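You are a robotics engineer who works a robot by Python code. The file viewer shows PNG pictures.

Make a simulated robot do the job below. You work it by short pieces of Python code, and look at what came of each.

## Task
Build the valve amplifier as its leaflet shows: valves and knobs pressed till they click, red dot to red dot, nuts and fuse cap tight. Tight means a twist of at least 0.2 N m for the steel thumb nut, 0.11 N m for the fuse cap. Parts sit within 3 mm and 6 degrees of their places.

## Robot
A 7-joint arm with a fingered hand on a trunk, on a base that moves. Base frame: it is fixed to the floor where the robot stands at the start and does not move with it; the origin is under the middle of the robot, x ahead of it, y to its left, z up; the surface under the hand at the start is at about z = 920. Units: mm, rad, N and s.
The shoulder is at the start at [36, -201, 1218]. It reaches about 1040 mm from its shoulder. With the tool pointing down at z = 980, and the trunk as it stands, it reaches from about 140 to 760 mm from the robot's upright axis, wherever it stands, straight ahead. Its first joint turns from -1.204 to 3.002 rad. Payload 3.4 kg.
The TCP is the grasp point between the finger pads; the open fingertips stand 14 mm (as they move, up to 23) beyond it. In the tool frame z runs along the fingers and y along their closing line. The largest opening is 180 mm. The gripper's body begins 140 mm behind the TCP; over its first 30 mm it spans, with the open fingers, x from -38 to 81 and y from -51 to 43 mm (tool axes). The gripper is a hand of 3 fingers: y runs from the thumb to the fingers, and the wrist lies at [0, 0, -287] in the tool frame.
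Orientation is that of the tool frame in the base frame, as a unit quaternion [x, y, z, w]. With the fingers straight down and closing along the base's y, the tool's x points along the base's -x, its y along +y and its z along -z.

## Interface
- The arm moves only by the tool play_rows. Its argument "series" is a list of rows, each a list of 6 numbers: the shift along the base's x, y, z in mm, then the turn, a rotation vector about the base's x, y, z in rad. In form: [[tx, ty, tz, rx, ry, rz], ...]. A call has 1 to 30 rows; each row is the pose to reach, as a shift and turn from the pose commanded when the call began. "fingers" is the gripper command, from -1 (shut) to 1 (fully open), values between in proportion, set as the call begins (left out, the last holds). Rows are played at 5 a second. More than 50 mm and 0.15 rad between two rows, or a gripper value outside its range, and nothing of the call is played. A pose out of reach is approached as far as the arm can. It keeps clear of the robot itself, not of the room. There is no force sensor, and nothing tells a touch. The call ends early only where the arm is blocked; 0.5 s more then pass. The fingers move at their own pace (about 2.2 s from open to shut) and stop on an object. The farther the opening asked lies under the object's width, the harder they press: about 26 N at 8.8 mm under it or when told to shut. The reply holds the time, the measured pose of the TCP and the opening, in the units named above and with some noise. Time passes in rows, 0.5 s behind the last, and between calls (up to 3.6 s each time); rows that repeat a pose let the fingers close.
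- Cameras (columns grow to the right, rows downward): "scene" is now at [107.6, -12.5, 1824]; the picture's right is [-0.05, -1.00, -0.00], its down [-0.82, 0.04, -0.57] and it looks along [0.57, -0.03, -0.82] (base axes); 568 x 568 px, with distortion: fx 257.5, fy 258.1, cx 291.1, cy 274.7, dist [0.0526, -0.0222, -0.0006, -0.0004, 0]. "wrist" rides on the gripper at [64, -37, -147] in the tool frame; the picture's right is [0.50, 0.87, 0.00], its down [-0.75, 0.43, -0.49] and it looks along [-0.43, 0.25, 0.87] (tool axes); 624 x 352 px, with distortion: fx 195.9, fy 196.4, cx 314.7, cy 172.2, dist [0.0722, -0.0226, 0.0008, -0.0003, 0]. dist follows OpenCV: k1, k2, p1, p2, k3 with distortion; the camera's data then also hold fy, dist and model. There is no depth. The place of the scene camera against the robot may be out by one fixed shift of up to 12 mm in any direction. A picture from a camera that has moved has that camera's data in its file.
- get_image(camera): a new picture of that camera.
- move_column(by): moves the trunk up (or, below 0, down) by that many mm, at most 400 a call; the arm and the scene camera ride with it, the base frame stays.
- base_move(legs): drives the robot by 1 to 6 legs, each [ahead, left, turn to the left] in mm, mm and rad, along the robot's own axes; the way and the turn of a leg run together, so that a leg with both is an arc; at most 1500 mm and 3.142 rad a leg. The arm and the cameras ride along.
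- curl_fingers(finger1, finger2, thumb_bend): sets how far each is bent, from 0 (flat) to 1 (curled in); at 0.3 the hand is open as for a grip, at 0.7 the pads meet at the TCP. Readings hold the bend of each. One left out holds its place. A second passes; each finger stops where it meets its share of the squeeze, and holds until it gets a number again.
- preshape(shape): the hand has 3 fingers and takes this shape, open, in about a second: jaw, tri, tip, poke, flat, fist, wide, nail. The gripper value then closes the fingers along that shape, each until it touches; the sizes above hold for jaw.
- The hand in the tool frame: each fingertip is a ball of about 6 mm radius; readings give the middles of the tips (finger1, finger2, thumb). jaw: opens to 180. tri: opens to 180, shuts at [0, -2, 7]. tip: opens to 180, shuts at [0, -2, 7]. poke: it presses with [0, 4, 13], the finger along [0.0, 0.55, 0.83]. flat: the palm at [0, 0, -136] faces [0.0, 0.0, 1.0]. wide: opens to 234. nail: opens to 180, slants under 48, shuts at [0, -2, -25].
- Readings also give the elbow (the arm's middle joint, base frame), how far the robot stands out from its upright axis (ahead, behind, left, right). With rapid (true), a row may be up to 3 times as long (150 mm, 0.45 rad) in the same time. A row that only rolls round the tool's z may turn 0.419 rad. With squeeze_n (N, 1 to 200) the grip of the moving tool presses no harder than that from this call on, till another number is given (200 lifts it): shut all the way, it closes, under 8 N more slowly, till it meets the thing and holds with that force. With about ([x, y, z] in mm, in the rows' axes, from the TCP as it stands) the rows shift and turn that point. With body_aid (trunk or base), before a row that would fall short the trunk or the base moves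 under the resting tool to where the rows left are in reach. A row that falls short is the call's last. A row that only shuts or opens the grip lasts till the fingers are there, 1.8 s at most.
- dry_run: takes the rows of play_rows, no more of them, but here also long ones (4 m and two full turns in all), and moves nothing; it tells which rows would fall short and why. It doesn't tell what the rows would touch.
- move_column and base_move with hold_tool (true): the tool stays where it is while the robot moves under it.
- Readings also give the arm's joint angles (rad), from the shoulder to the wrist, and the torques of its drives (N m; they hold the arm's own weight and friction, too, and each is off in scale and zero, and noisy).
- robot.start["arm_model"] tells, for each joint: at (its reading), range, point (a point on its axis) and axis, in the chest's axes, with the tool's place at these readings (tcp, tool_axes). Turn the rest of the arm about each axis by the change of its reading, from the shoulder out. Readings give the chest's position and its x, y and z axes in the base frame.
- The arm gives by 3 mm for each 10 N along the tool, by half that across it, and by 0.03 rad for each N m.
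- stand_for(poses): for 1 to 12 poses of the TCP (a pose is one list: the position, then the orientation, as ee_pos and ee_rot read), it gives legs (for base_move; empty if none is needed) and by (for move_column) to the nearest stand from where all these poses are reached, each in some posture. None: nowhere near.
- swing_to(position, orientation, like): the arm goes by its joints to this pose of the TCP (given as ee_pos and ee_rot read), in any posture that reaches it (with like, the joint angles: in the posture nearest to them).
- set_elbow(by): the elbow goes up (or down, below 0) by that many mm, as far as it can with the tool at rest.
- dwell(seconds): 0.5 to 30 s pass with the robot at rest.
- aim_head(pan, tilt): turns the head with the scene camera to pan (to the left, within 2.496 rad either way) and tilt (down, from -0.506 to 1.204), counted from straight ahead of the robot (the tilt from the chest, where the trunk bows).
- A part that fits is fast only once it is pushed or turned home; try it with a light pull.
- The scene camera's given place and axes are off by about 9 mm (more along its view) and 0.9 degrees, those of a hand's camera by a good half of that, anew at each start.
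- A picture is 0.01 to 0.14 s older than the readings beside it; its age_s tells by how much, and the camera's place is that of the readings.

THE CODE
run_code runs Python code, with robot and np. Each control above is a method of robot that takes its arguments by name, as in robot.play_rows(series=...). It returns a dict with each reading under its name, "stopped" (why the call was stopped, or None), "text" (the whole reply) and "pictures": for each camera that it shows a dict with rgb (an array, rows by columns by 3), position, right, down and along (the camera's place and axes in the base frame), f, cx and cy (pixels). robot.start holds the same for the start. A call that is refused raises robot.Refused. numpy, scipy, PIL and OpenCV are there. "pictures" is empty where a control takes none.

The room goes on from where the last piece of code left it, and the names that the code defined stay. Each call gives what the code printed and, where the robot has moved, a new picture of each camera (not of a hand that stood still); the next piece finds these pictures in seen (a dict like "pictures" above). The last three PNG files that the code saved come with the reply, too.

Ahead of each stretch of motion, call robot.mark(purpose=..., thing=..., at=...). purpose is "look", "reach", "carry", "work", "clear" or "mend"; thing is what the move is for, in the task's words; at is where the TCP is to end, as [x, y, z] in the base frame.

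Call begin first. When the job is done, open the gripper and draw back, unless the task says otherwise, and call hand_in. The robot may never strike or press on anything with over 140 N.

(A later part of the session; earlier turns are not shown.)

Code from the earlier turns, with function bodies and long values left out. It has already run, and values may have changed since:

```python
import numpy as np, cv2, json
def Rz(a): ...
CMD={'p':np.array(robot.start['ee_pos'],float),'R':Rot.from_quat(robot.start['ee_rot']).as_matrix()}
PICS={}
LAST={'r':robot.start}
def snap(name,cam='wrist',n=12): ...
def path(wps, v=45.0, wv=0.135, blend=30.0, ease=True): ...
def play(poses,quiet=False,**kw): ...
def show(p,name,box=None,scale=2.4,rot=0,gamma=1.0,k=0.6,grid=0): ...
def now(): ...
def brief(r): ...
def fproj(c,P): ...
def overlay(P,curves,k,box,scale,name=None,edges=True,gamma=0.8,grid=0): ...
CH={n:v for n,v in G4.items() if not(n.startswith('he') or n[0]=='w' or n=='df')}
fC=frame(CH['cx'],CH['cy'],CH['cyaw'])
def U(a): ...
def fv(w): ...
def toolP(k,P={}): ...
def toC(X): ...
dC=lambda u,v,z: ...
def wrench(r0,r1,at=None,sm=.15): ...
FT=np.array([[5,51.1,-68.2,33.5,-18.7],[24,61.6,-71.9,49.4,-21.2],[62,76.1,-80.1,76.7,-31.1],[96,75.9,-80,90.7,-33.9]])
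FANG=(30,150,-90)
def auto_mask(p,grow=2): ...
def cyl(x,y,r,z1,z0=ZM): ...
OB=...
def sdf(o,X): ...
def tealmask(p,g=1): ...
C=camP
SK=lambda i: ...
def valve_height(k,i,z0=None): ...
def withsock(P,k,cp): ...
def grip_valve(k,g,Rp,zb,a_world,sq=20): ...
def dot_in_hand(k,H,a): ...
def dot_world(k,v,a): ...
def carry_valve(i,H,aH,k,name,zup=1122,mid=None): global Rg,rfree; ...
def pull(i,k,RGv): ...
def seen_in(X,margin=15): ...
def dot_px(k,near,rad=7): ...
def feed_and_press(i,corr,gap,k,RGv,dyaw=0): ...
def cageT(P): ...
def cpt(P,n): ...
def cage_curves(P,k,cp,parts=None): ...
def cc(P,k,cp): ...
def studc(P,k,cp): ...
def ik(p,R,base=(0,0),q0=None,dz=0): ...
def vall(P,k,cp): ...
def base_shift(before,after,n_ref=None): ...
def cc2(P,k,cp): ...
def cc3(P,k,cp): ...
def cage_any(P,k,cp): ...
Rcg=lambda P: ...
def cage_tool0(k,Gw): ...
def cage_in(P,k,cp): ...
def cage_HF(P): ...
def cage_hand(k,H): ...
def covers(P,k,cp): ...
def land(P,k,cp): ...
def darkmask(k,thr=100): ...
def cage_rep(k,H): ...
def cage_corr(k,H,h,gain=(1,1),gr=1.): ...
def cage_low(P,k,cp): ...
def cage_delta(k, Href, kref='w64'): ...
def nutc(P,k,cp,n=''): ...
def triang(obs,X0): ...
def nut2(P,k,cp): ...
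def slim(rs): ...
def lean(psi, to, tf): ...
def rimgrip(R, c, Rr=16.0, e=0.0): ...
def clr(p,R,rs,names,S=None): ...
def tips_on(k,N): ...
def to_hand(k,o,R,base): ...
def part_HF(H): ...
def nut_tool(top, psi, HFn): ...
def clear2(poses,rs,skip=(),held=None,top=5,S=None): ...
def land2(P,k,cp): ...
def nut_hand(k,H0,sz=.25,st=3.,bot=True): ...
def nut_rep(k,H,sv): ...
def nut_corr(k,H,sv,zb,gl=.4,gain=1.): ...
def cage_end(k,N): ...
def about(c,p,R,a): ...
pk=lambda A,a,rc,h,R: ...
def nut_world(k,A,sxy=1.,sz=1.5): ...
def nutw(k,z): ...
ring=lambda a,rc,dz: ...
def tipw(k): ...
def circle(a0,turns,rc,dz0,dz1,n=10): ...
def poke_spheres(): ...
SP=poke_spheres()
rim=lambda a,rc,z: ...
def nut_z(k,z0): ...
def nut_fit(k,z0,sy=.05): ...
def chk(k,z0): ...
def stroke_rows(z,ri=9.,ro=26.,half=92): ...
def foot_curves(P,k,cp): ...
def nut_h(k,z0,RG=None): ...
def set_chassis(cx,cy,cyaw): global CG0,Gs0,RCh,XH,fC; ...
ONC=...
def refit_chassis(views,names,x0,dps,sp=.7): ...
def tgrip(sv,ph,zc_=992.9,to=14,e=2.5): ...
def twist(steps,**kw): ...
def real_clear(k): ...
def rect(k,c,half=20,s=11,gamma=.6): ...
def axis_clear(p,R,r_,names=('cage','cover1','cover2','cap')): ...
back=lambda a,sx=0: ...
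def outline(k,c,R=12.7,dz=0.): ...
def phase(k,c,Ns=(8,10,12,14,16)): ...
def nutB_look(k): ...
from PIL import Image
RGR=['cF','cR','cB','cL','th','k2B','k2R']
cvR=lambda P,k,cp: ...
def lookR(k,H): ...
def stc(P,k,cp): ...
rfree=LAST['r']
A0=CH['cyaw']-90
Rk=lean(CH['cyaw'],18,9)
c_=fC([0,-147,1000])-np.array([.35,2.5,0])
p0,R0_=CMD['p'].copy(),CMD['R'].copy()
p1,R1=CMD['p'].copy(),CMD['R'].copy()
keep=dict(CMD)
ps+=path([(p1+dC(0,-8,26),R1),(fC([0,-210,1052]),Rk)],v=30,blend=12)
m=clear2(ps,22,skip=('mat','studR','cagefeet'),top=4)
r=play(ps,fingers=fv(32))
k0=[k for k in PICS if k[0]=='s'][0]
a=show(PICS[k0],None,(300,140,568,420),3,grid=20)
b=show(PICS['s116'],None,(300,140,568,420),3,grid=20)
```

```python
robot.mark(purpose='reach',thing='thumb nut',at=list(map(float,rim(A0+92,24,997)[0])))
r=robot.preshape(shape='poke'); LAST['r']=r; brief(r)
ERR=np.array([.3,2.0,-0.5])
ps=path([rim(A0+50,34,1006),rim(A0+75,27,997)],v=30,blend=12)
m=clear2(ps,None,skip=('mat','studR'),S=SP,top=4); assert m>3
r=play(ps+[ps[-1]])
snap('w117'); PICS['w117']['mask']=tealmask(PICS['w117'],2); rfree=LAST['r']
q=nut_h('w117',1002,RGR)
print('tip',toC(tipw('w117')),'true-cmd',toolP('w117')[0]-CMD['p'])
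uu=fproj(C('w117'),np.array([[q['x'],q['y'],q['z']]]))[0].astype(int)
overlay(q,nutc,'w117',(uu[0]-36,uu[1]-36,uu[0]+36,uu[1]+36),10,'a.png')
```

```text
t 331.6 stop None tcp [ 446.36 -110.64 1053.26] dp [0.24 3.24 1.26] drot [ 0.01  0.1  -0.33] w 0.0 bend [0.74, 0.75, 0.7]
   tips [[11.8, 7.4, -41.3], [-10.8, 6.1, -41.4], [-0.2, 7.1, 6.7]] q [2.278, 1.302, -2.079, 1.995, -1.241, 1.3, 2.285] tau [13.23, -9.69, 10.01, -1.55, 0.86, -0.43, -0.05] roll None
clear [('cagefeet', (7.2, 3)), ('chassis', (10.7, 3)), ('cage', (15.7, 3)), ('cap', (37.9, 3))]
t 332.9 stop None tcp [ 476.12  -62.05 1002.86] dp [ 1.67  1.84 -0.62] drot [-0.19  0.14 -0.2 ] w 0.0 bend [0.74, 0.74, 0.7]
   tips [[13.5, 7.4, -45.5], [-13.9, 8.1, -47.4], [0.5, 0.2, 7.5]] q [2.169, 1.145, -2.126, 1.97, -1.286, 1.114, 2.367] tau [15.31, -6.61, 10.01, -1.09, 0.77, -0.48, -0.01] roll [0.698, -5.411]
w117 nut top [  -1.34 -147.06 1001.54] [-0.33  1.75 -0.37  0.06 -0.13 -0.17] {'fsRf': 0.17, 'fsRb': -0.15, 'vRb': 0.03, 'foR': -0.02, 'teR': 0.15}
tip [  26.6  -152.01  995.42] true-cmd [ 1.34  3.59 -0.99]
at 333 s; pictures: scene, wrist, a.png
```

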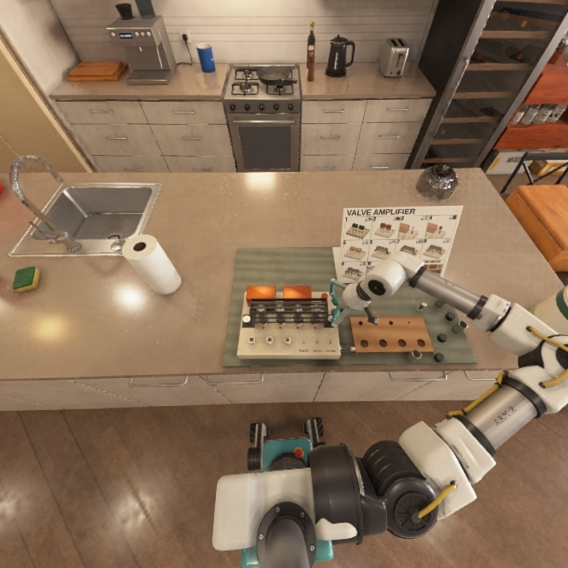

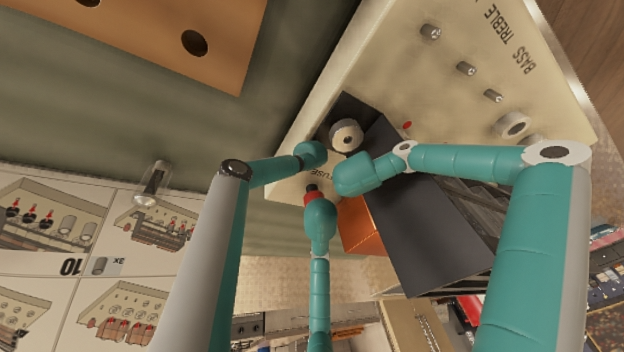

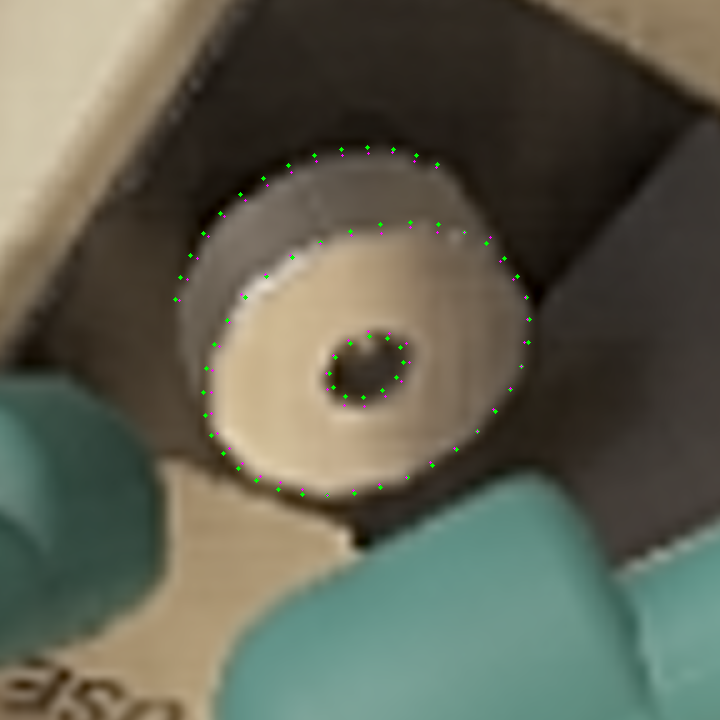

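```python
robot.mark(purpose='work',thing='thumb nut',at=list(map(float,rim(A0+92,25,996)[0])))
AX=fC([-.8,-147.,0]); ERR=np.array([1.,3.0,-.8])
def strokes(n,z,ri=8.,half=92,dz=.4):
    ps=[]
    for i in range(n): ps+=stroke_rows(z-dz*i,ri=ri,half=half)
    m=clear2(ps,None,skip=('mat','studR'),S=SP,top=2); assert m>2
    for i in range(0,len(ps),24): r=play(ps[i:i+24],quiet=i+24<len(ps))
    return r
def nh(k,z0):
    snap(k); PICS[k]['mask']=tealmask(PICS[k],2); q=nut_h(k,z0,RGR); print('tip',toC(tipw(k)),'true-cmd',toolP(k)[0]-CMD['p'])
    uu=fproj(C(k),np.array([[q['x'],q['y'],q['z']]]))[0].astype(int); overlay(q,nutc,k,(uu[0]-36,uu[1]-36,uu[0]+36,uu[1]+36),8,'a.png'); return q
play([rim(A0+92,24,996.5)],quiet=True) if False else None
ps=[rim(A0+90,20,996.5)]+stroke_rows(996.5,ri=8)+stroke_rows(996.2,ri=8)
m=clear2(ps,None,skip=('mat','studR'),S=SP,top=2); assert m>2
r=play(ps+[ps[-1]])
q=nh('w118',1001)
```

```text
clear [('cagefeet', (6.7, 24)), ('cage', (9.7, 24))]
t 338.3 stop None tcp [ 471.76  -56.69 1002.66] dp [-0.94  0.24 -0.32] drot [-0.11  0.07 -0.2 ] w 0.0 bend [0.74, 0.74, 0.7]
   tips [[13.5, 7.4, -45.5], [-13.9, 8.1, -47.4], [0.1, -0.4, 6.3]] q [2.178, 1.138, -2.138, 1.984, -1.288, 1.103, 2.384] tau [16.06, -6.82, 9.86, -1.36, 0.97, -0.5, -0.09] roll [0.698, -5.411]
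w118 nut top [  -0.97 -147.01 1000.63] [ 0.46  1.58 -0.07  0.01 -0.18 -0.17] {'fsRf': 0.2, 'fsRb': 0.04, 'vRb': 0.03, 'foR': -0.02, 'teR': -0.08}
tip [  22.91 -148.02  996.54] true-cmd [-0.48  1.82 -0.39]
at 338 s; pictures: scene, wrist, a.png
```

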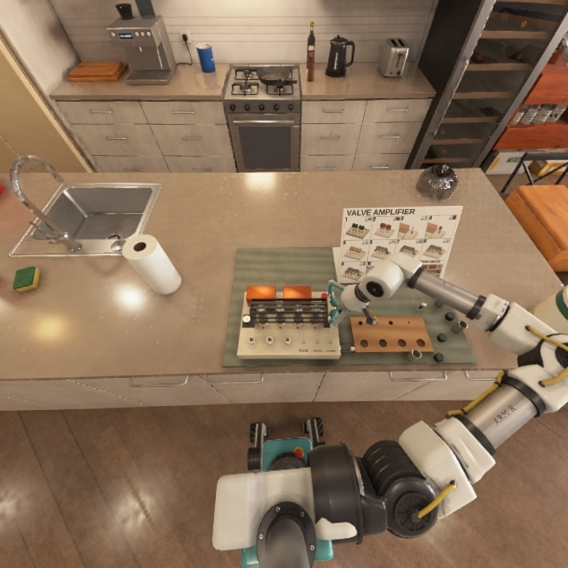

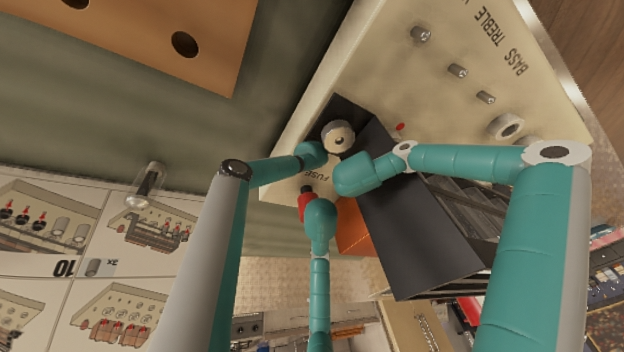

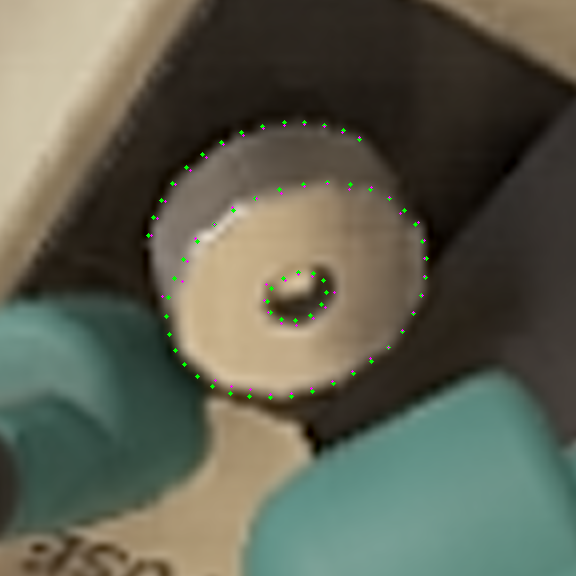

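```python
ERR=np.array([.5,2.4,-.6])
r=strokes(4,996.,dz=.3); 
q=nh('w119',999)
```

```text
clear [('cagefeet', (5.4, 47)), ('chassis', (8.9, 47))]
t 349.0 stop None tcp [ 473.31  -53.72 1001.76] dp [0.11 2.61 0.08] drot [-0.13  0.12 -0.32] w 0.0 bend [0.74, 0.74, 0.7]
   tips [[13.5, 7.4, -45.5], [-13.9, 8.1, -47.4], [0.0, -0.9, 7.4]] q [2.175, 1.131, -2.14, 1.986, -1.292, 1.094, 2.393] tau [15.32, -7.07, 10.36, -1.12, 0.8, -0.54, -0.09] roll [0.698, -5.411]
w119 nut top [  -0.9  -147.01  998.75] [-0.88  1.73 -1.23 -0.09 -0.1  -0.13] {'fsRf': 0.09, 'vRb': -0.0, 'foR': -0.02, 'teR': 0.1}
tip [  23.17 -145.06  993.3 ] true-cmd [-0.77  4.34 -1.15]
at 349 s; pictures: scene, wrist, a.png
```

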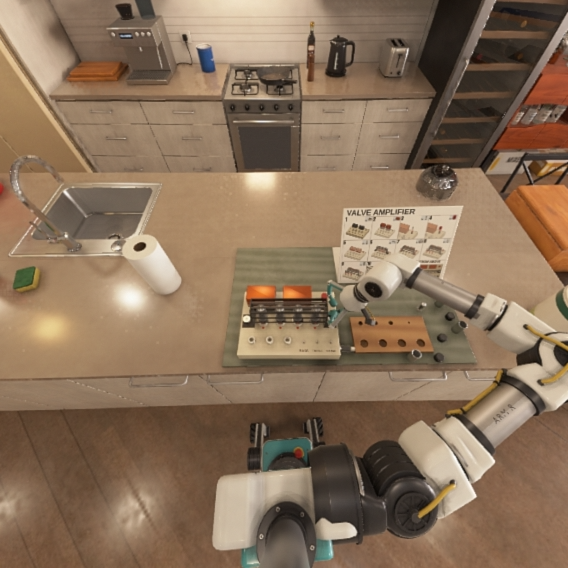

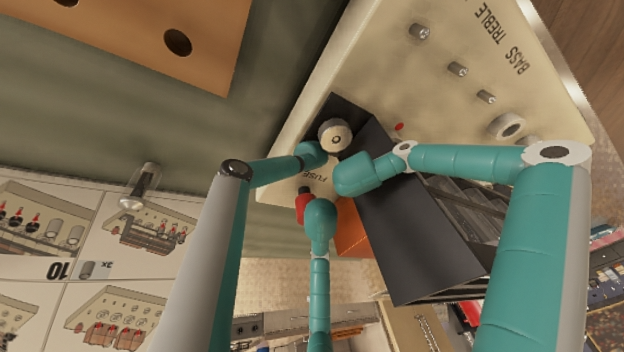

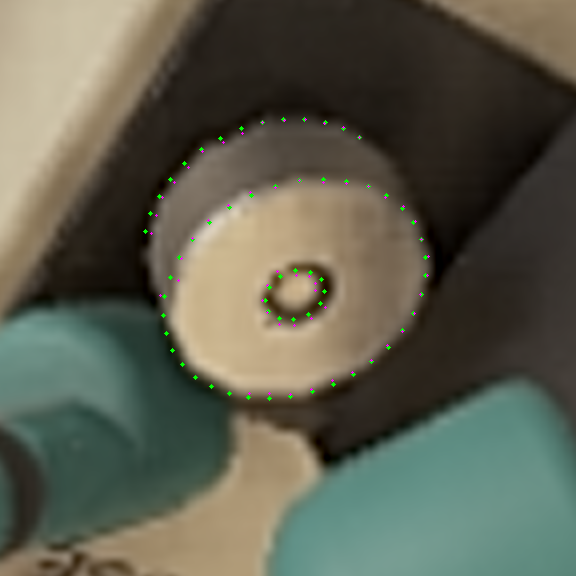

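```python
tl=[]
for k,sv_ in [('w92',1),('w95',1),('w98',1),('w104',1),('w117',-1),('w118',-1),('w119',-1)]:
    c=fC([-.5*(sv_<0),147.3*sv_,998.5]); uu=fproj(C(k),c[None])[0].astype(int)
    a=show(PICS[k],None,(uu[0]-9,uu[1]-9,uu[0]+9,uu[1]+9),20,gamma=.8,k=0); cv2.putText(a,k,(5,20),0,.6,(255,255,0),2); tl.append(a)
    v=C(k)['position']-c; print(k,np.linalg.norm(v),np.degrees(np.arccos(v[2]/np.linalg.norm(v))),fproj(C(k),np.array([c,c+[0,0,1]]))@np.eye(2)-fproj(C(k),c[None]))
while len(tl)%4: tl.append(tl[0]*0)
Image.fromarray(np.vstack([np.hstack(tl[i:i+4]) for i in range(0,len(tl),4)])).save('a.png')
```

```text
w92 170.7170728438792 37.12557461525549 [[0.  0. ]
 [0.5 0.5]]
w95 237.09687356800603 39.278503140337136 [[0.   0.  ]
 [0.35 0.41]]
w98 165.03050323110008 33.18147232418443 [[0.   0.  ]
 [0.26 0.6 ]]
w104 164.55160661143418 32.90393078119939 [[0.   0.  ]
 [0.26 0.6 ]]
w117 158.16248015671417 41.44761641724662 [[0.   0.  ]
 [0.36 0.78]]
w118 157.01018343658174 41.03215910473093 [[0.   0.  ]
 [0.32 0.79]]
w119 153.84792985993587 40.641932697460184 [[0.   0.  ]
 [0.31 0.8 ]]
at 349 s; pictures: a.png
```

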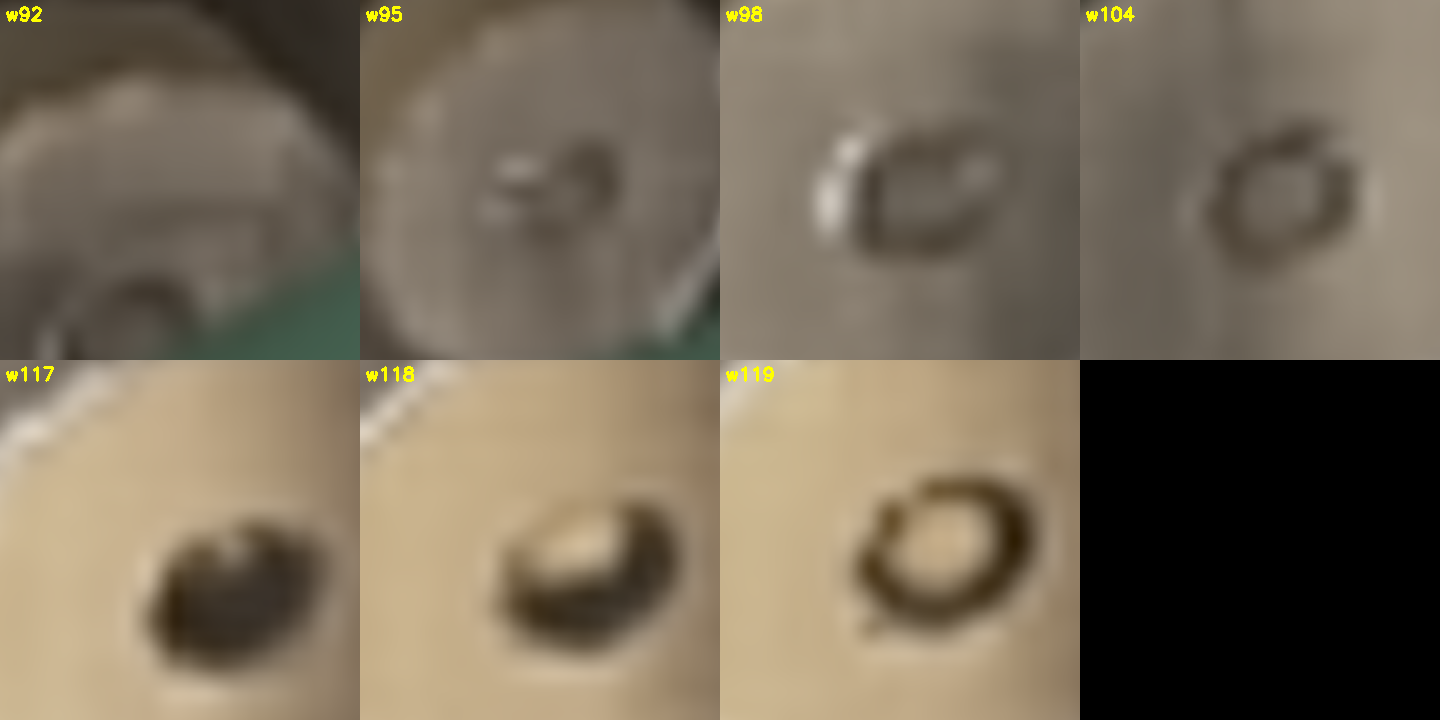

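```python
rfree=LAST['r']; dpK=PICS['w119']['dp'][:3]
def tipstate():
    r=LAST['r']; p,R=now(); t=p+R@r['fingertips'][2]+dpK-AX; F=wrench(rfree,r,AX+[0,0,994],sm=.3)[0]
    return np.degrees(np.arctan2(t[1],t[0]))-A0,np.hypot(*t[:2]),t[2],F[:3]
print(tipstate())
z=995.; ri=9.
for seg in [[(92,14),(80,ri),(55,ri),(45,ri)],[(22,ri),(0,ri)],[(-22,ri),(-45,ri)],[(-70,ri),(-92,ri)]]:
    play([rim(A0+a,rr,z) for a,rr in seg],quiet=True); a,rr,zz,F=tipstate(); print(seg[-1],'tip at %.0f r %.1f z %.1f'%(a,rr,zz),F,LAST['r']['fingertips'][2])
    if a-seg[-1][0]>32 or np.hypot(*F[:2])>9.5: print('lag'); break
```

```text
(np.float64(94.66937809354746), np.float64(24.033394838264464), np.float64(993.3005314066119), array([0., 0., 0.]))
(45, 9.0) tip at 40 r 13.9 z 991.2 [ 6.57 -6.31  2.08] [-0.1, -4.3, 9.0]
(0, 9.0) tip at 8 r 16.0 z 991.9 [  3.77 -11.01   1.6 ] [0.1, -3.5, 8.5]
lag
at 351 s; pictures: scene, wrist
```

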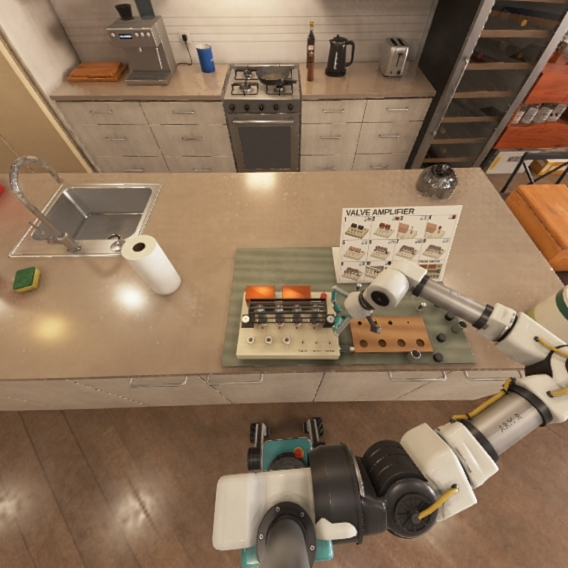

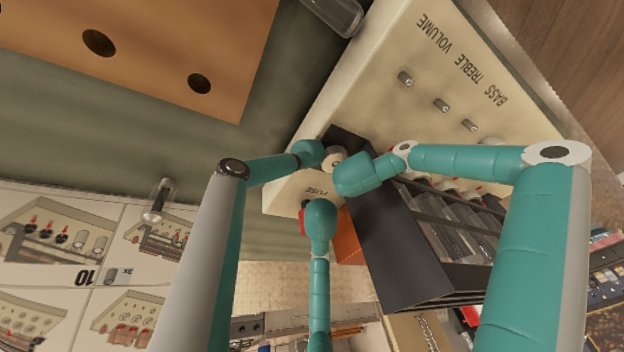

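```python
z=995.8; ri=11.
for seg in [[(-18,ri+.5),(-40,ri)],[(-62,ri),(-88,ri)]]:
    play([rim(A0+a,rr,z) for a,rr in seg],quiet=True); a,rr,zz,F=tipstate(); tg=U(A0+a+90); print(seg[-1],'tip at %.0f r %.1f z %.1f'%(a,rr,zz),F,'tang %.1f'%(F@tg),LAST['r']['fingertips'][2])
    if a-seg[-1][0]>28 or F@tg>5: print('lag'); break
snap('w120'); PICS['w120']['mask']=tealmask(PICS['w120'],2)
```

```text
(-40, 11.0) tip at -36 r 16.4 z 993.4 [ -3.37 -10.38  -0.53] tang 4.1 [0.0, 0.5, 7.1]
(-88, 11.0) tip at 264 r 18.9 z 992.6 [-12.97  -4.69  -4.33] tang 6.8 [-0.2, 2.8, 6.5]
lag
at 354 s; pictures: scene, wrist
```

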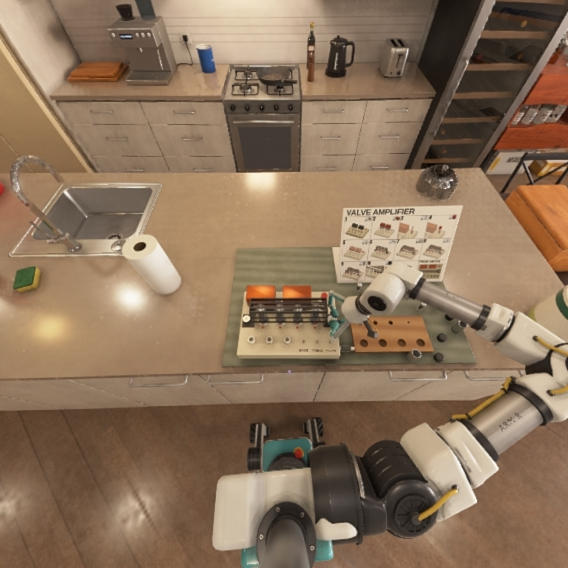

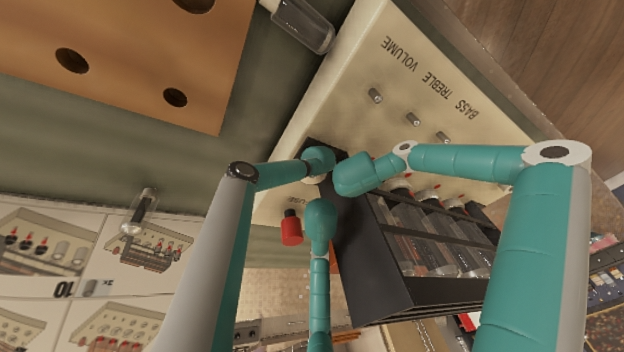

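```python
ps=stroke_rows(995.8)[7:]
r=play(ps+[ps[-1]])
q=nh('w121',998.3)
def tipzoom(ks,name='b.png'):
    tl=[]
    for k in ks:
        c=fC([-.9,-147.,998.5]); uu=fproj(C(k),c[None])[0].astype(int)
        a=show(PICS[k],None,(uu[0]-9,uu[1]-9,uu[0]+9,uu[1]+9),20,gamma=.8,k=0); cv2.putText(a,k,(5,20),0,.6,(255,255,0),2); tl.append(a)
    Image.fromarray(np.hstack(tl)).save(name)
tipzoom(['w118','w119','w121'])
```

```text
t 355.3 stop None tcp [ 473.44  -55.62 1003.76] dp [0.24 0.71 1.38] drot [-0.18  0.08 -0.2 ] w 0.0 bend [0.74, 0.74, 0.7]
   tips [[13.5, 7.4, -45.5], [-13.9, 8.1, -47.4], [0.1, 0.3, 7.2]] q [2.222, 1.127, -2.18, 1.984, -1.269, 1.091, 2.379] tau [15.93, -7.77, 10.14, -1.36, 0.78, -0.49, -0.06] roll [0.698, -5.411]
w121 nut top [  -1.07 -147.01  998.09] [-0.3   1.44 -1.31  0.02 -0.1  -0.19] {'fsRf': 0.14, 'fsRb': -0.11, 'vRb': 0.03, 'foR': -0.03, 'teR': 0.05}
tip [  23.88 -146.1   995.76] true-cmd [-0.07  2.15  0.08]
at 355 s; pictures: scene, wrist, a.png, b.png
```

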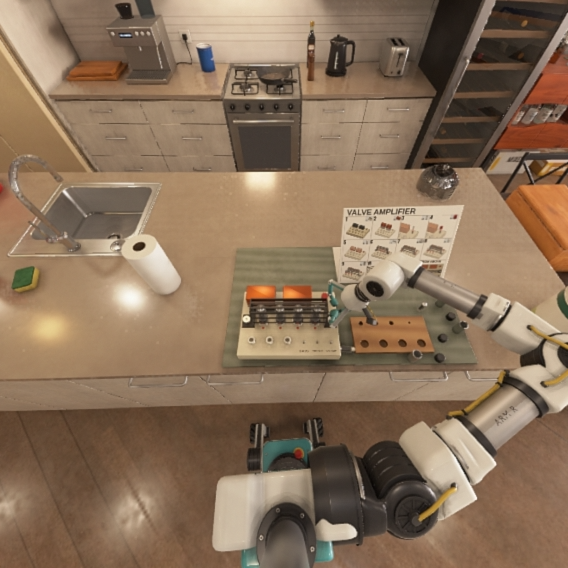

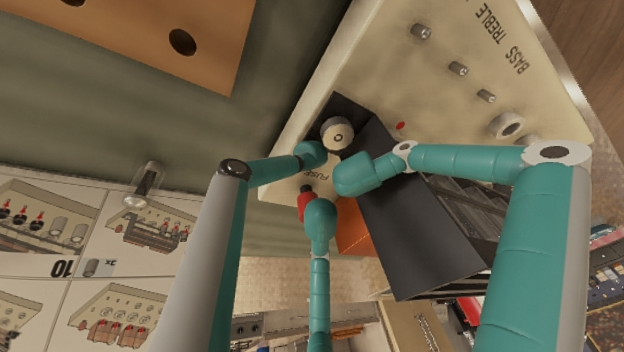

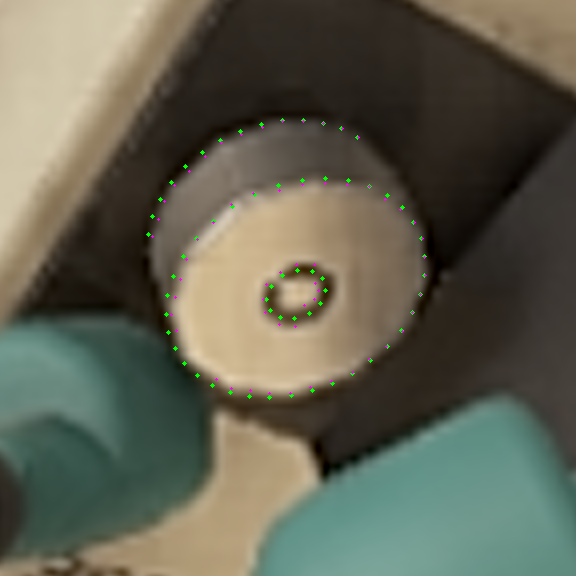

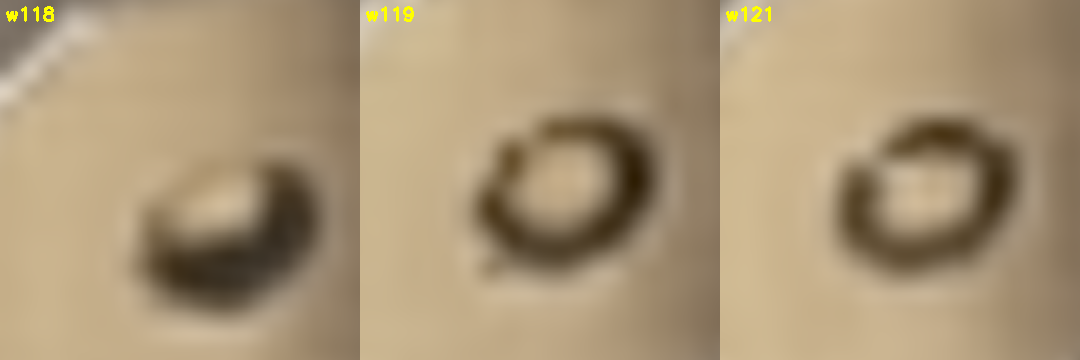

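```python
rfree=LAST['r']; dpK=PICS['w121']['dp'][:3]
z=995.8
def gentle(segs):
    for seg in segs:
        play([rim(A0+a,rr,z) for a,rr in seg],quiet=True); a,rr,zz,F=tipstate(); a=(a+180)%360-180; tg=U(A0+a+90); print(seg[-1],'tip at %.0f r %.1f z %.1f'%(a,rr,zz),F,'tang %.1f'%(F@tg),LAST['r']['fingertips'][2])
        if a-seg[-1][0]>24: print('lag'); return True
gentle([[(92,14),(80,10),(55,10),(45,10)],[(22,10.5),(0,11)],[(-22,11.5),(-45,12.5)],[(-68,13),(-88,13.5)]])
snap('w122'); PICS['w122']['mask']=tealmask(PICS['w122'],2)
```

```text
(45, 10) tip at 41 r 14.7 z 994.3 [ 6.1  -4.28  1.78] tang 2.2 [-0.2, -2.8, 7.7]
(0, 11) tip at 2 r 15.1 z 994.7 [ 2.76 -7.46  1.74] tang 3.0 [0.0, -1.5, 7.9]
(-45, 12.5) tip at -38 r 15.2 z 993.8 [-2.41 -9.43  1.56] tang 4.4 [-0.1, -0.7, 7.8]
(-88, 13.5) tip at -82 r 17.4 z 992.2 [-7.68 -7.2  -1.45] tang 6.6 [0.0, 0.0, 7.9]
at 359 s; pictures: scene, wrist
```

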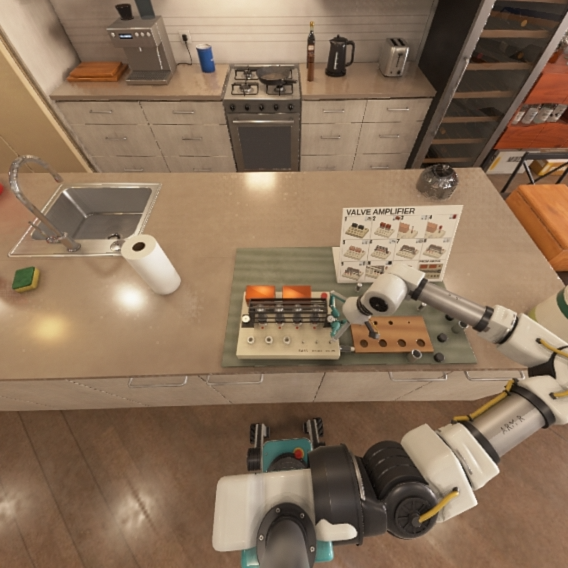

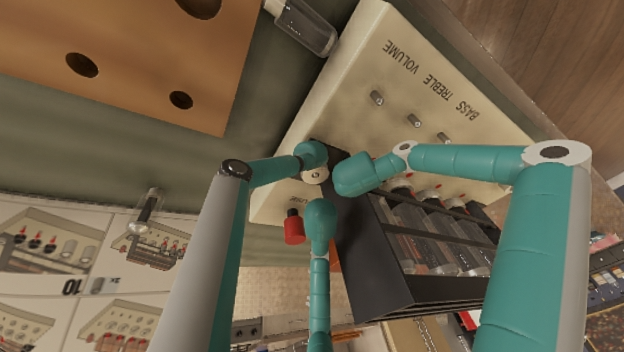

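```python
ps=stroke_rows(995.8)[7:]
r=play(ps+[ps[-1]])
q=nh('w123',997.8)
tipzoom(['w119','w121','w123'])
for k in ['w119','w121','w123']: print(k,phase(k,np.array([q['x'],q['y'],q['z']])))
```

```text
t 360.9 stop None tcp [ 472.32  -57.01 1003.24] dp [-0.88 -0.68  0.86] drot [-0.1   0.16 -0.23] w 0.0 bend [0.74, 0.74, 0.7]
   tips [[13.5, 7.4, -45.5], [-13.9, 8.1, -47.4], [-0.3, 1.0, 7.5]] q [2.185, 1.136, -2.133, 1.983, -1.285, 1.11, 2.388] tau [15.16, -7.85, 10.59, -1.19, 0.78, -0.48, -0.06] roll [0.698, -5.411]
w123 nut top [  -1.08 -147.02  997.63] [ 0.32  2.63 -0.85 -0.03 -0.22 -0.17] {'fsRf': 0.22, 'fsRb': -0.09, 'vRb': 0.01, 'foR': -0.02, 'teR': -0.07}
tip [  23.83 -145.59  995.7 ] true-cmd [-0.56  1.95  0.01]
w119 (np.int64(100), [(8, 0.06, 35.4), (10, 0.05, 14.9), (12, 0.15, 3.8), (14, 0.04, 17.7), (16, 0.06, 8.8)])
w121 (np.int64(111), [(8, 0.04, 9.1), (10, 0.04, 20.1), (12, 0.15, 1.5), (14, 0.04, 9.8), (16, 0.04, 9.1)])
w123 (np.int64(104), [(8, 0.08, 24.9), (10, 0.13, 17.9), (12, 0.11, 28.7), (14, 0.07, 11.0), (16, 0.01, 10.4)])
at 361 s; pictures: scene, wrist, a.png, b.png
```

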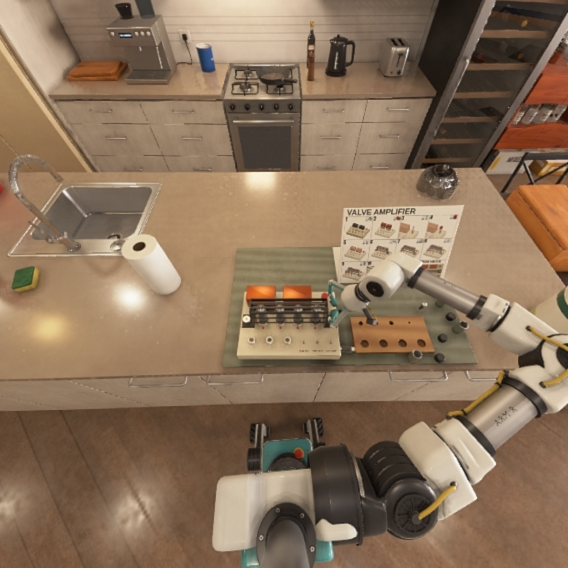

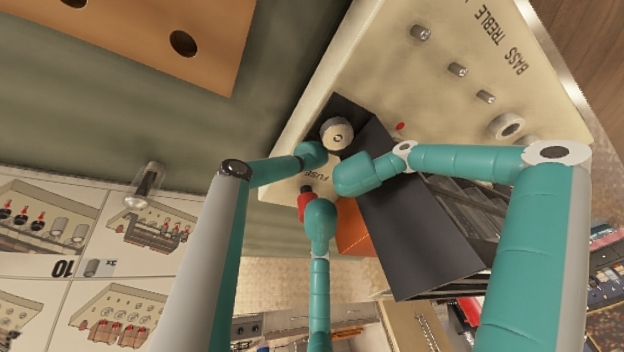

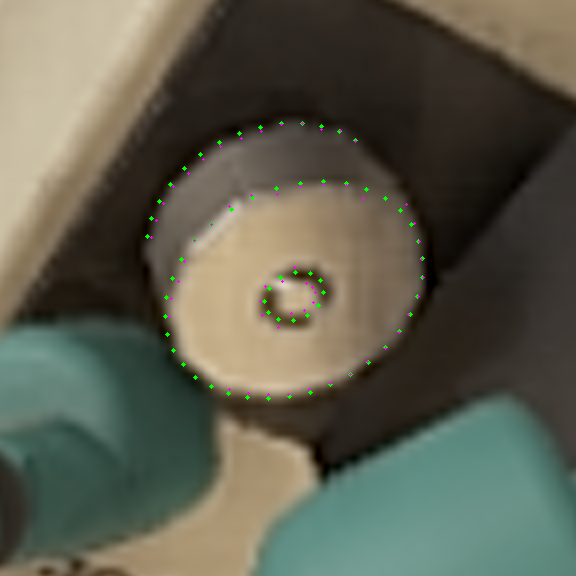

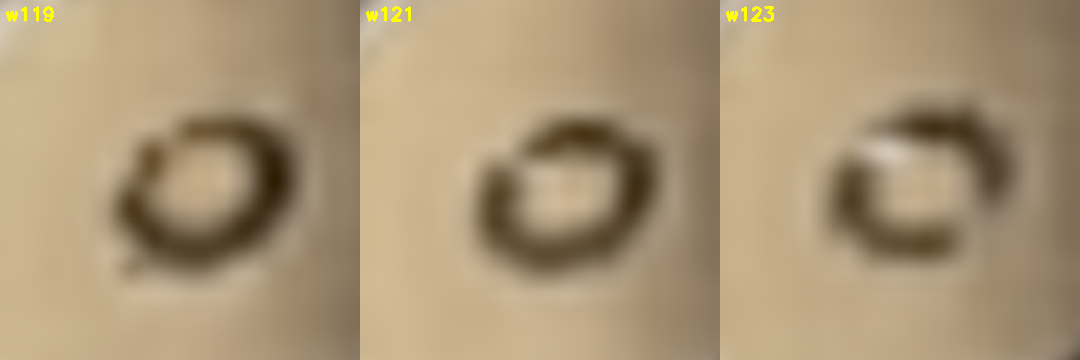

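```python
rfree=LAST['r']; dpK=np.array([0,1.8,-1.])
lag=gentle([[(92,14),(80,10),(55,10),(45,10)],[(22,10.5),(0,11)],[(-22,11.5),(-45,12.5)],[(-68,13),(-88,13.5)]])
if not lag:
    ps=stroke_rows(995.8)[7:]
    r=play(ps+[ps[-1]])
    q=nh('w124',997.3); tipzoom(['w121','w123','w124'])
```

```text
(45, 10) tip at 63 r 16.3 z 994.1 [12.96  0.36  0.16] tang 7.0 [0.4, -0.9, 7.7]
(0, 11) tip at 0 r 15.6 z 993.4 [ 1.84 -5.16  0.93] tang 2.2 [0.2, -3.1, 7.9]
(-45, 12.5) tip at -42 r 16.0 z 995.3 [-3.12 -7.15  0.94] tang 2.9 [0.6, -0.7, 7.1]
(-88, 13.5) tip at -79 r 17.5 z 992.4 [-6.2  -6.97 -1.51] tang 6.1 [0.3, -0.6, 8.1]
t 366.8 stop None tcp [ 472.27  -57.24 1002.74] dp [-0.93 -0.91  0.36] drot [-0.12  0.08 -0.22] w 0.0 bend [0.74, 0.74, 0.7]
   tips [[13.5, 7.4, -45.5], [-13.9, 8.1, -47.4], [-0.3, -0.3, 7.9]] q [2.161, 1.148, -2.107, 1.984, -1.295, 1.119, 2.388] tau [15.26, -7.86, 10.23, -1.58, 0.96, -0.5, -0.12] roll [0.698, -5.411]
w124 nut top [  -0.98 -147.01  997.63] [-0.67  1.46 -0.24  0.05 -0.21 -0.15] {'fsRf': 0.18, 'fsRb': -0.02, 'vRb': 0.02, 'foR': -0.02, 'teR': -0.12}
tip [  22.98 -148.16  995.03] true-cmd [-1.6   0.55  0.12]
at 367 s; pictures: scene, wrist, a.png, b.png
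```

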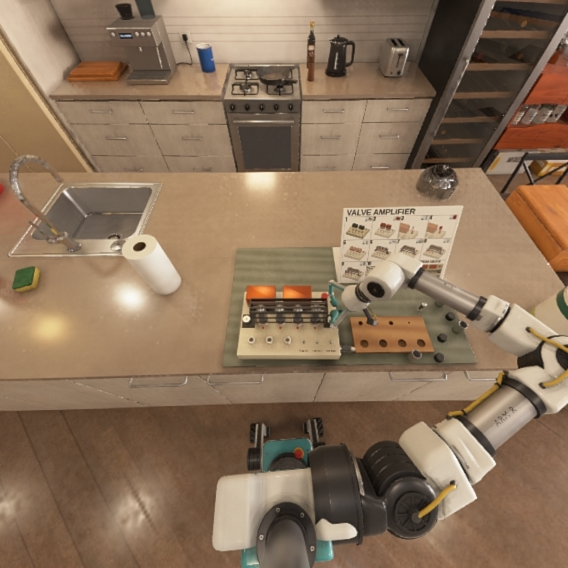

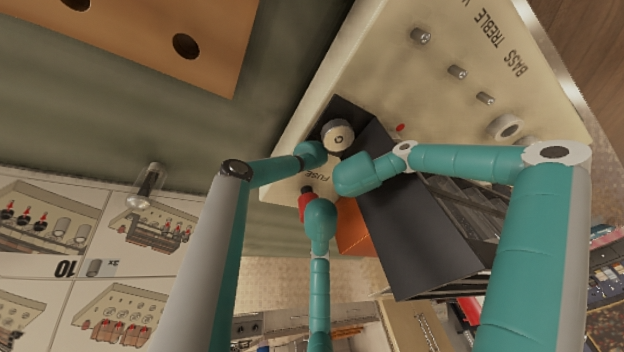

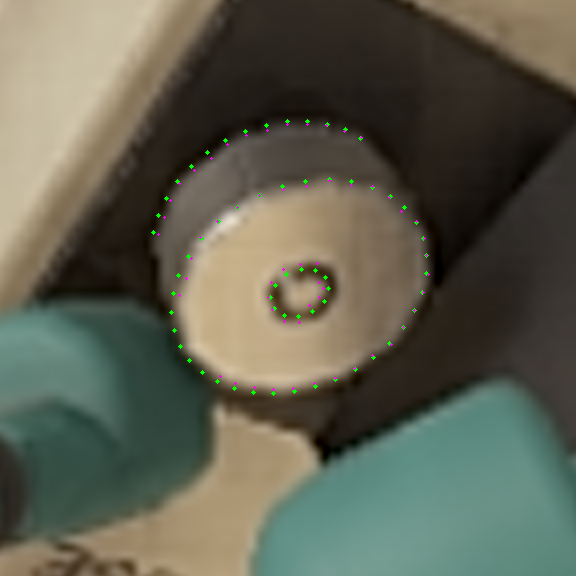

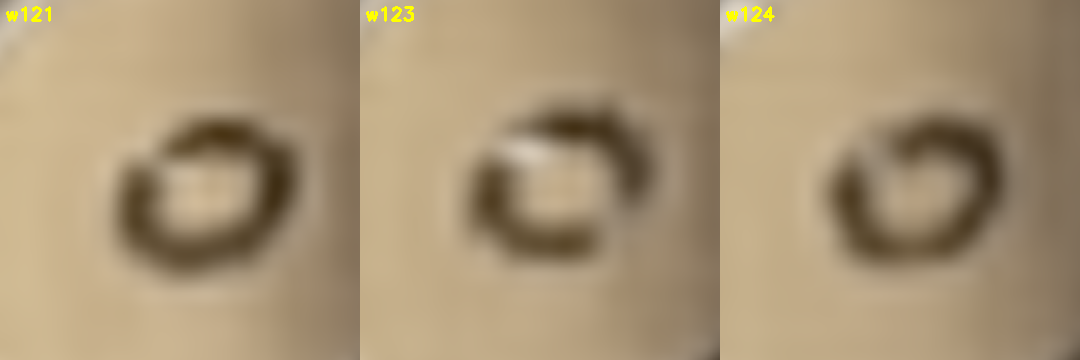

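```python
robot.mark(purpose='clear',thing='thumb nut',at=list(map(float,fC([0,-205,1047]))))
ps=path([(CMD['p']+dC(0,-10,14),Rk),(fC([0,-205,1047]),Rk)],v=40,blend=10)
m=clear2(ps,None,skip=('mat','studR'),S=SP,top=3); assert m>3
keep=dict(CMD); CMD['p']=ps[-1][0]
for rs in (20,50,75,96): m=clear2([ps[-1]],rs,skip=('mat','studR'),top=3); assert m>8
CMD.update(keep)
r=play(ps)
r=robot.preshape(shape='jaw'); LAST['r']=r; brief(r)
def tgripR(ph,zc_=992.5,to=12,e=-.3):
    c=fC([-1.1,-147.2,zc_]); R0=lean(CH['cyaw'],to,3); p0,rs,zs=rimgrip(R0,c,e=e); return c+Rz(ph)@(p0-c),Rz(ph)@R0
gT,RT=tgripR(6); print(gT,toC(gT))
```

```text
clear [('cagefeet', (9.8, 0)), ('cage', (11.9, 0)), ('chassis', (13.3, 0))]
clear [('cagefeet', (58.7, 0)), ('chassis', (59.0, 0)), ('cage', (61.5, 0))]
clear [('cage', (52.8, 0)), ('chassis', (56.0, 0)), ('cagefeet', (56.3, 0))]
clear [('shaft2', (44.9, 0)), ('cap', (48.9, 0)), ('cage', (52.6, 0))]
clear [('shaft2', (41.5, 0)), ('cap', (47.7, 0)), ('chassis', (56.4, 0))]
t 367.8 stop None tcp [ 445.96 -108.87 1049.11] dp [-0.5   0.02  2.11] drot [ 0.07 -0.01 -0.23] w 0.0 bend [0.74, 0.74, 0.7]
   tips [[13.5, 7.4, -45.5], [-13.9, 8.1, -47.4], [-0.3, -0.3, 7.9]] q [2.25, 1.309, -2.053, 2.002, -1.251, 1.3, 2.292] tau [13.82, -9.69, 10.35, -1.75, 0.99, -0.37, 0.01] roll [0.698, -5.236]
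t 368.7 stop None tcp [ 445.19 -109.13 1049.42] dp [-1.27 -0.23  2.42] drot [-0.03  0.09 -0.26] w 176.5 bend [0.32, 0.32, 0.3]
   tips [[79.2, 46.5, 7.7], [-79.1, 45.0, 8.8], [-0.6, -95.8, 8.2]] q [2.25, 1.306, -2.051, 2.002, -1.25, 1.302, 2.293] tau [13.38, -9.32, 9.84, -1.18, 0.93, -0.37, -0.1] roll None
[449.01 -52.33 999.88] [  -1.34 -148.39  999.88]
at 369 s; pictures: scene, wrist
```

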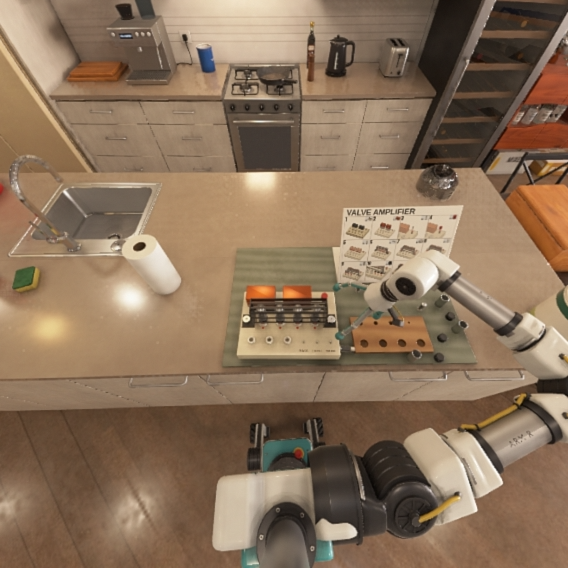

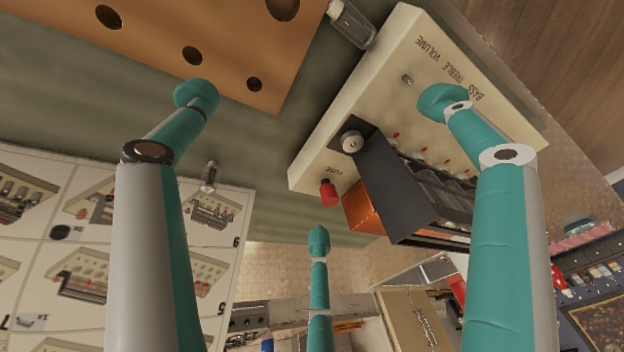

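```python
snap('w125'); auto_mask(PICS['w125']); snap('s125',cam='scene')
robot.mark(purpose='reach',thing='thumb nut',at=list(map(float,gT)))
ERRj=np.array([.3,2.0,0.])
def sched(ps,w0,w1,skip,held=None):
    keep=dict(CMD); out=[]
    for i,pp in enumerate(ps):
        w=max(w1,w0-i*.2*75) if w1<w0 else min(w1,w0+(i+2)*.2*90)
        import io,contextlib
        with contextlib.redirect_stdout(io.StringIO()) as f: m=clear2([pp],w/2+6,skip=skip,top=1,held=held)
        out.append((i,round(w),f.getvalue().strip()[7:-1],m)); CMD['p'],CMD['R']=np.array(pp[0]),pp[1]
    CMD.update(keep); o=sorted(out,key=lambda x:x[3])[:3]; print([x[:3] for x in o]); return o[0][3]
ps=path([(gT-ERRj+dC(0,-14,26),RT)],v=7,wv=.05)
ps2=[(gT-ERRj+dC(0,dv,dz),RT) for dv,dz in((-6,20),(-1.5,14),(0,8),(0,3),(0,.5),(0,0))]
ps=ps+ps2; print(len(ps))
m=sched(ps,177,34,('mat','studR')); assert m>1.5
r=play(ps+[ps[-1]],fingers=fv(34))
q=nh('w126',997.7); tips_on('w126',q); real_clear('w126'); rfree=LAST['r']
```

```text
14
[(13, 34, "('chassis', (2.4, 0))"), (10, 34, "('cage', (2.8, 0))"), (11, 34, "('cage', (2.8, 0))")]
t 371.9 stop None tcp [ 450.25  -52.64 1001.08] dp [1.54 1.69 1.2 ] drot [ 0.01 -0.19 -0.24] w 32.9 bend [0.63, 0.63, 0.63]
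   tips [[20.0, 10.7, 7.5], [-20.0, 11.7, 7.0], [0.7, -24.2, 6.7]] q [2.145, 1.056, -2.093, 1.955, -1.248, 1.244, 2.332] tau [16.39, -6.92, 9.98, -1.36, 0.86, -0.33, -0.05] roll [0.698, -5.236]
w126 nut top [  -1.29 -147.03  997.96] [-1.16  1.65 -1.45 -0.01 -0.14 -0.08] {'fsRf': 0.23, 'fsRb': -0.13, 'vRb': -0.09, 'foR': 0.15, 'teR': 0.07}
tip [   0.7  -169.23  988.02] true-cmd [ 0.38  3.34 -0.25]
tips radius [23.1  23.92 22.29] below top [4.59 1.58 9.94]
finger axis to cage [14.3, 6.7, 47.4]
at 372 s; pictures: scene, wrist, a.png
```

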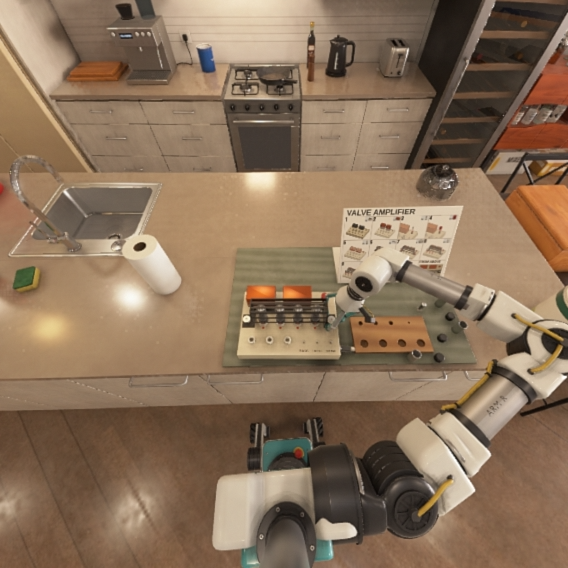

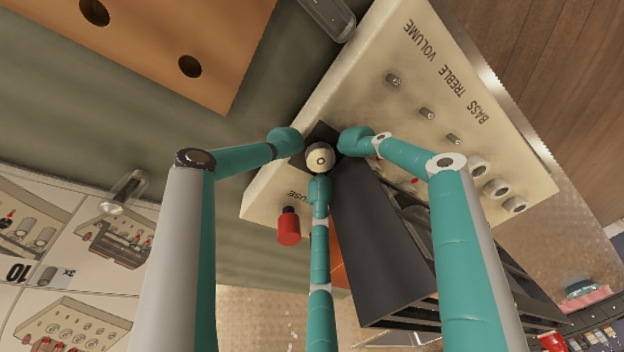

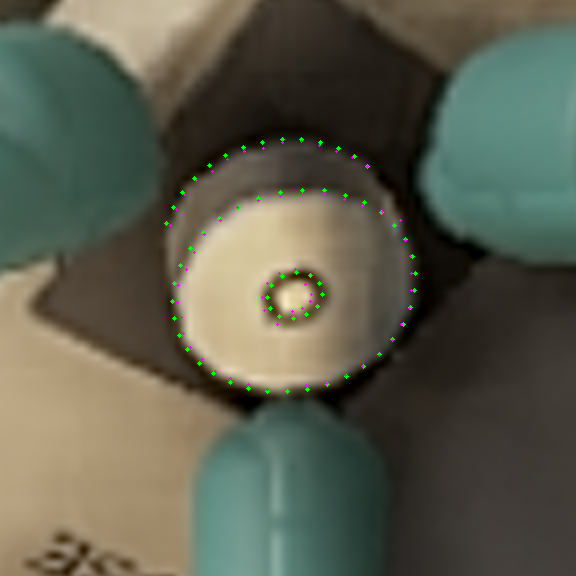

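```python
def axis_clear(p,R,rs):
    out=[]
    for r_,a in zip(rs,FANG):
        dr,dz=[np.interp(r_,FT[:,0],FT[:,i]) for i in (3,4)]; tip=U(a)*r_+[0,0,7]; D=U(a)*dr+[0,0,dz]
        X=(tip+np.linspace(0,1,30)[:,None]*(D-tip))@R.T+p; out.append(round(float(sdf(OB['cage'],X).min()),1))
    return out
for tf in (3,0,-3):
    c=fC([-1.1,-147.2,992.5]); R0=lean(CH['cyaw'],12,tf); p0,rs,zs=rimgrip(R0,c,e=-.3)
    print(tf,zs,[(ph,axis_clear(c+Rz(ph)@(p0-c),Rz(ph)@R0,rs)[:2]) for ph in (10,6,0,-8,-14,-20)])
for k in ['w98','w101','w102','w103']:
    tips_on(k,{'x':fC([0,147.5,0])[0],'y':fC([0,147.5,0])[1],'z':998.3})
```

```text
3 [ 1.48  2.93 -2.93] [(10, [18.5, 6.6]), (6, [16.6, 9.0]), (0, [13.5, 12.5]), (-8, [9.1, 16.9]), (-14, [5.7, 20.0]), (-20, [2.1, 22.6])]
0 [ 2.56  2.56 -2.56] [(10, [18.4, 6.8]), (6, [16.5, 9.2]), (0, [13.4, 12.7]), (-8, [9.0, 17.1]), (-14, [5.5, 20.1]), (-20, [2.0, 22.5])]
-3 [ 2.93  1.48 -2.93] [(10, [18.3, 7.0]), (6, [16.3, 9.4]), (0, [13.2, 12.9]), (-8, [8.8, 17.2]), (-14, [5.3, 20.2]), (-20, [1.7, 22.5])]
tips radius [24.82 22.12 22.63] below top [ 2.55  3.99 10.65]
tips radius [16.45 14.8  14.21] below top [4.51 4.89 6.63]
tips radius [15.71 15.82 14.86] below top [3.94 4.29 6.68]
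tips radius [15.81 15.52 14.82] below top [3.4  3.54 6.53]
at 372 s; pictures: none, as the robot has not moved
```

```python
c=fC([-1.2,-147.1,992.4]); R0=lean(CH['cyaw'],12,0); p0,rs,zs=rimgrip(R0,c,e=-.3); gT,RT=c+Rz(6)@(p0-c),Rz(6)@R0
ERRj=np.array([.4,3.0,-.2]); gT=gT-ERRj; cT=c-ERRj; print(gT-CMD['p'])
play([(gT,RT)]*2,quiet=True); rfree=LAST['r']
robot.mark(purpose='work',thing='thumb nut',at=list(map(float,gT)))
r=play([(gT,RT)]*5,fingers=-1,squeeze_n=20)
q=nh('w127',997.9); tips_on('w127',q); real_clear('w127'); print(wrench(rfree,r,AX+[0,0,993],sm=.3)[0])
```

```text
[ 0.17 -0.88  0.48]
t 374.9 stop None tcp [ 447.85  -53.56 1001.36] dp [-1.02  1.66  1.  ] drot [-0.05 -0.01 -0.14] w 21.7 bend [0.66, 0.66, 0.65]
   tips [[13.0, 9.4, 6.6], [-15.1, 9.0, 7.0], [0.1, -15.0, 5.8]] q [2.129, 1.031, -2.093, 1.908, -1.203, 1.281, 2.299] tau [19.29, -6.28, 11.85, -2.24, 1.29, -0.35, -0.11] roll [0.873, -5.236]
w127 nut top [  -0.95 -147.01  997.93] [ 0.55  0.9  -1.01 -0.19 -0.08 -0.15] {'fsRf': 0.15, 'fsRb': -0.13, 'vRb': -0.03, 'foR': 0.05, 'teR': -0.02}
tip [  -0.66 -162.21  991.61] true-cmd [-0.47  2.55 -0.01]
tips radius [16.69 16.4  15.2 ] below top [2.15 2.58 6.32]
finger axis to cage [15.5, 8.9, 40.4]
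[-0.05  0.27 -5.04  0.12  0.08  0.01]
at 375 s; pictures: scene, wrist, a.png
```

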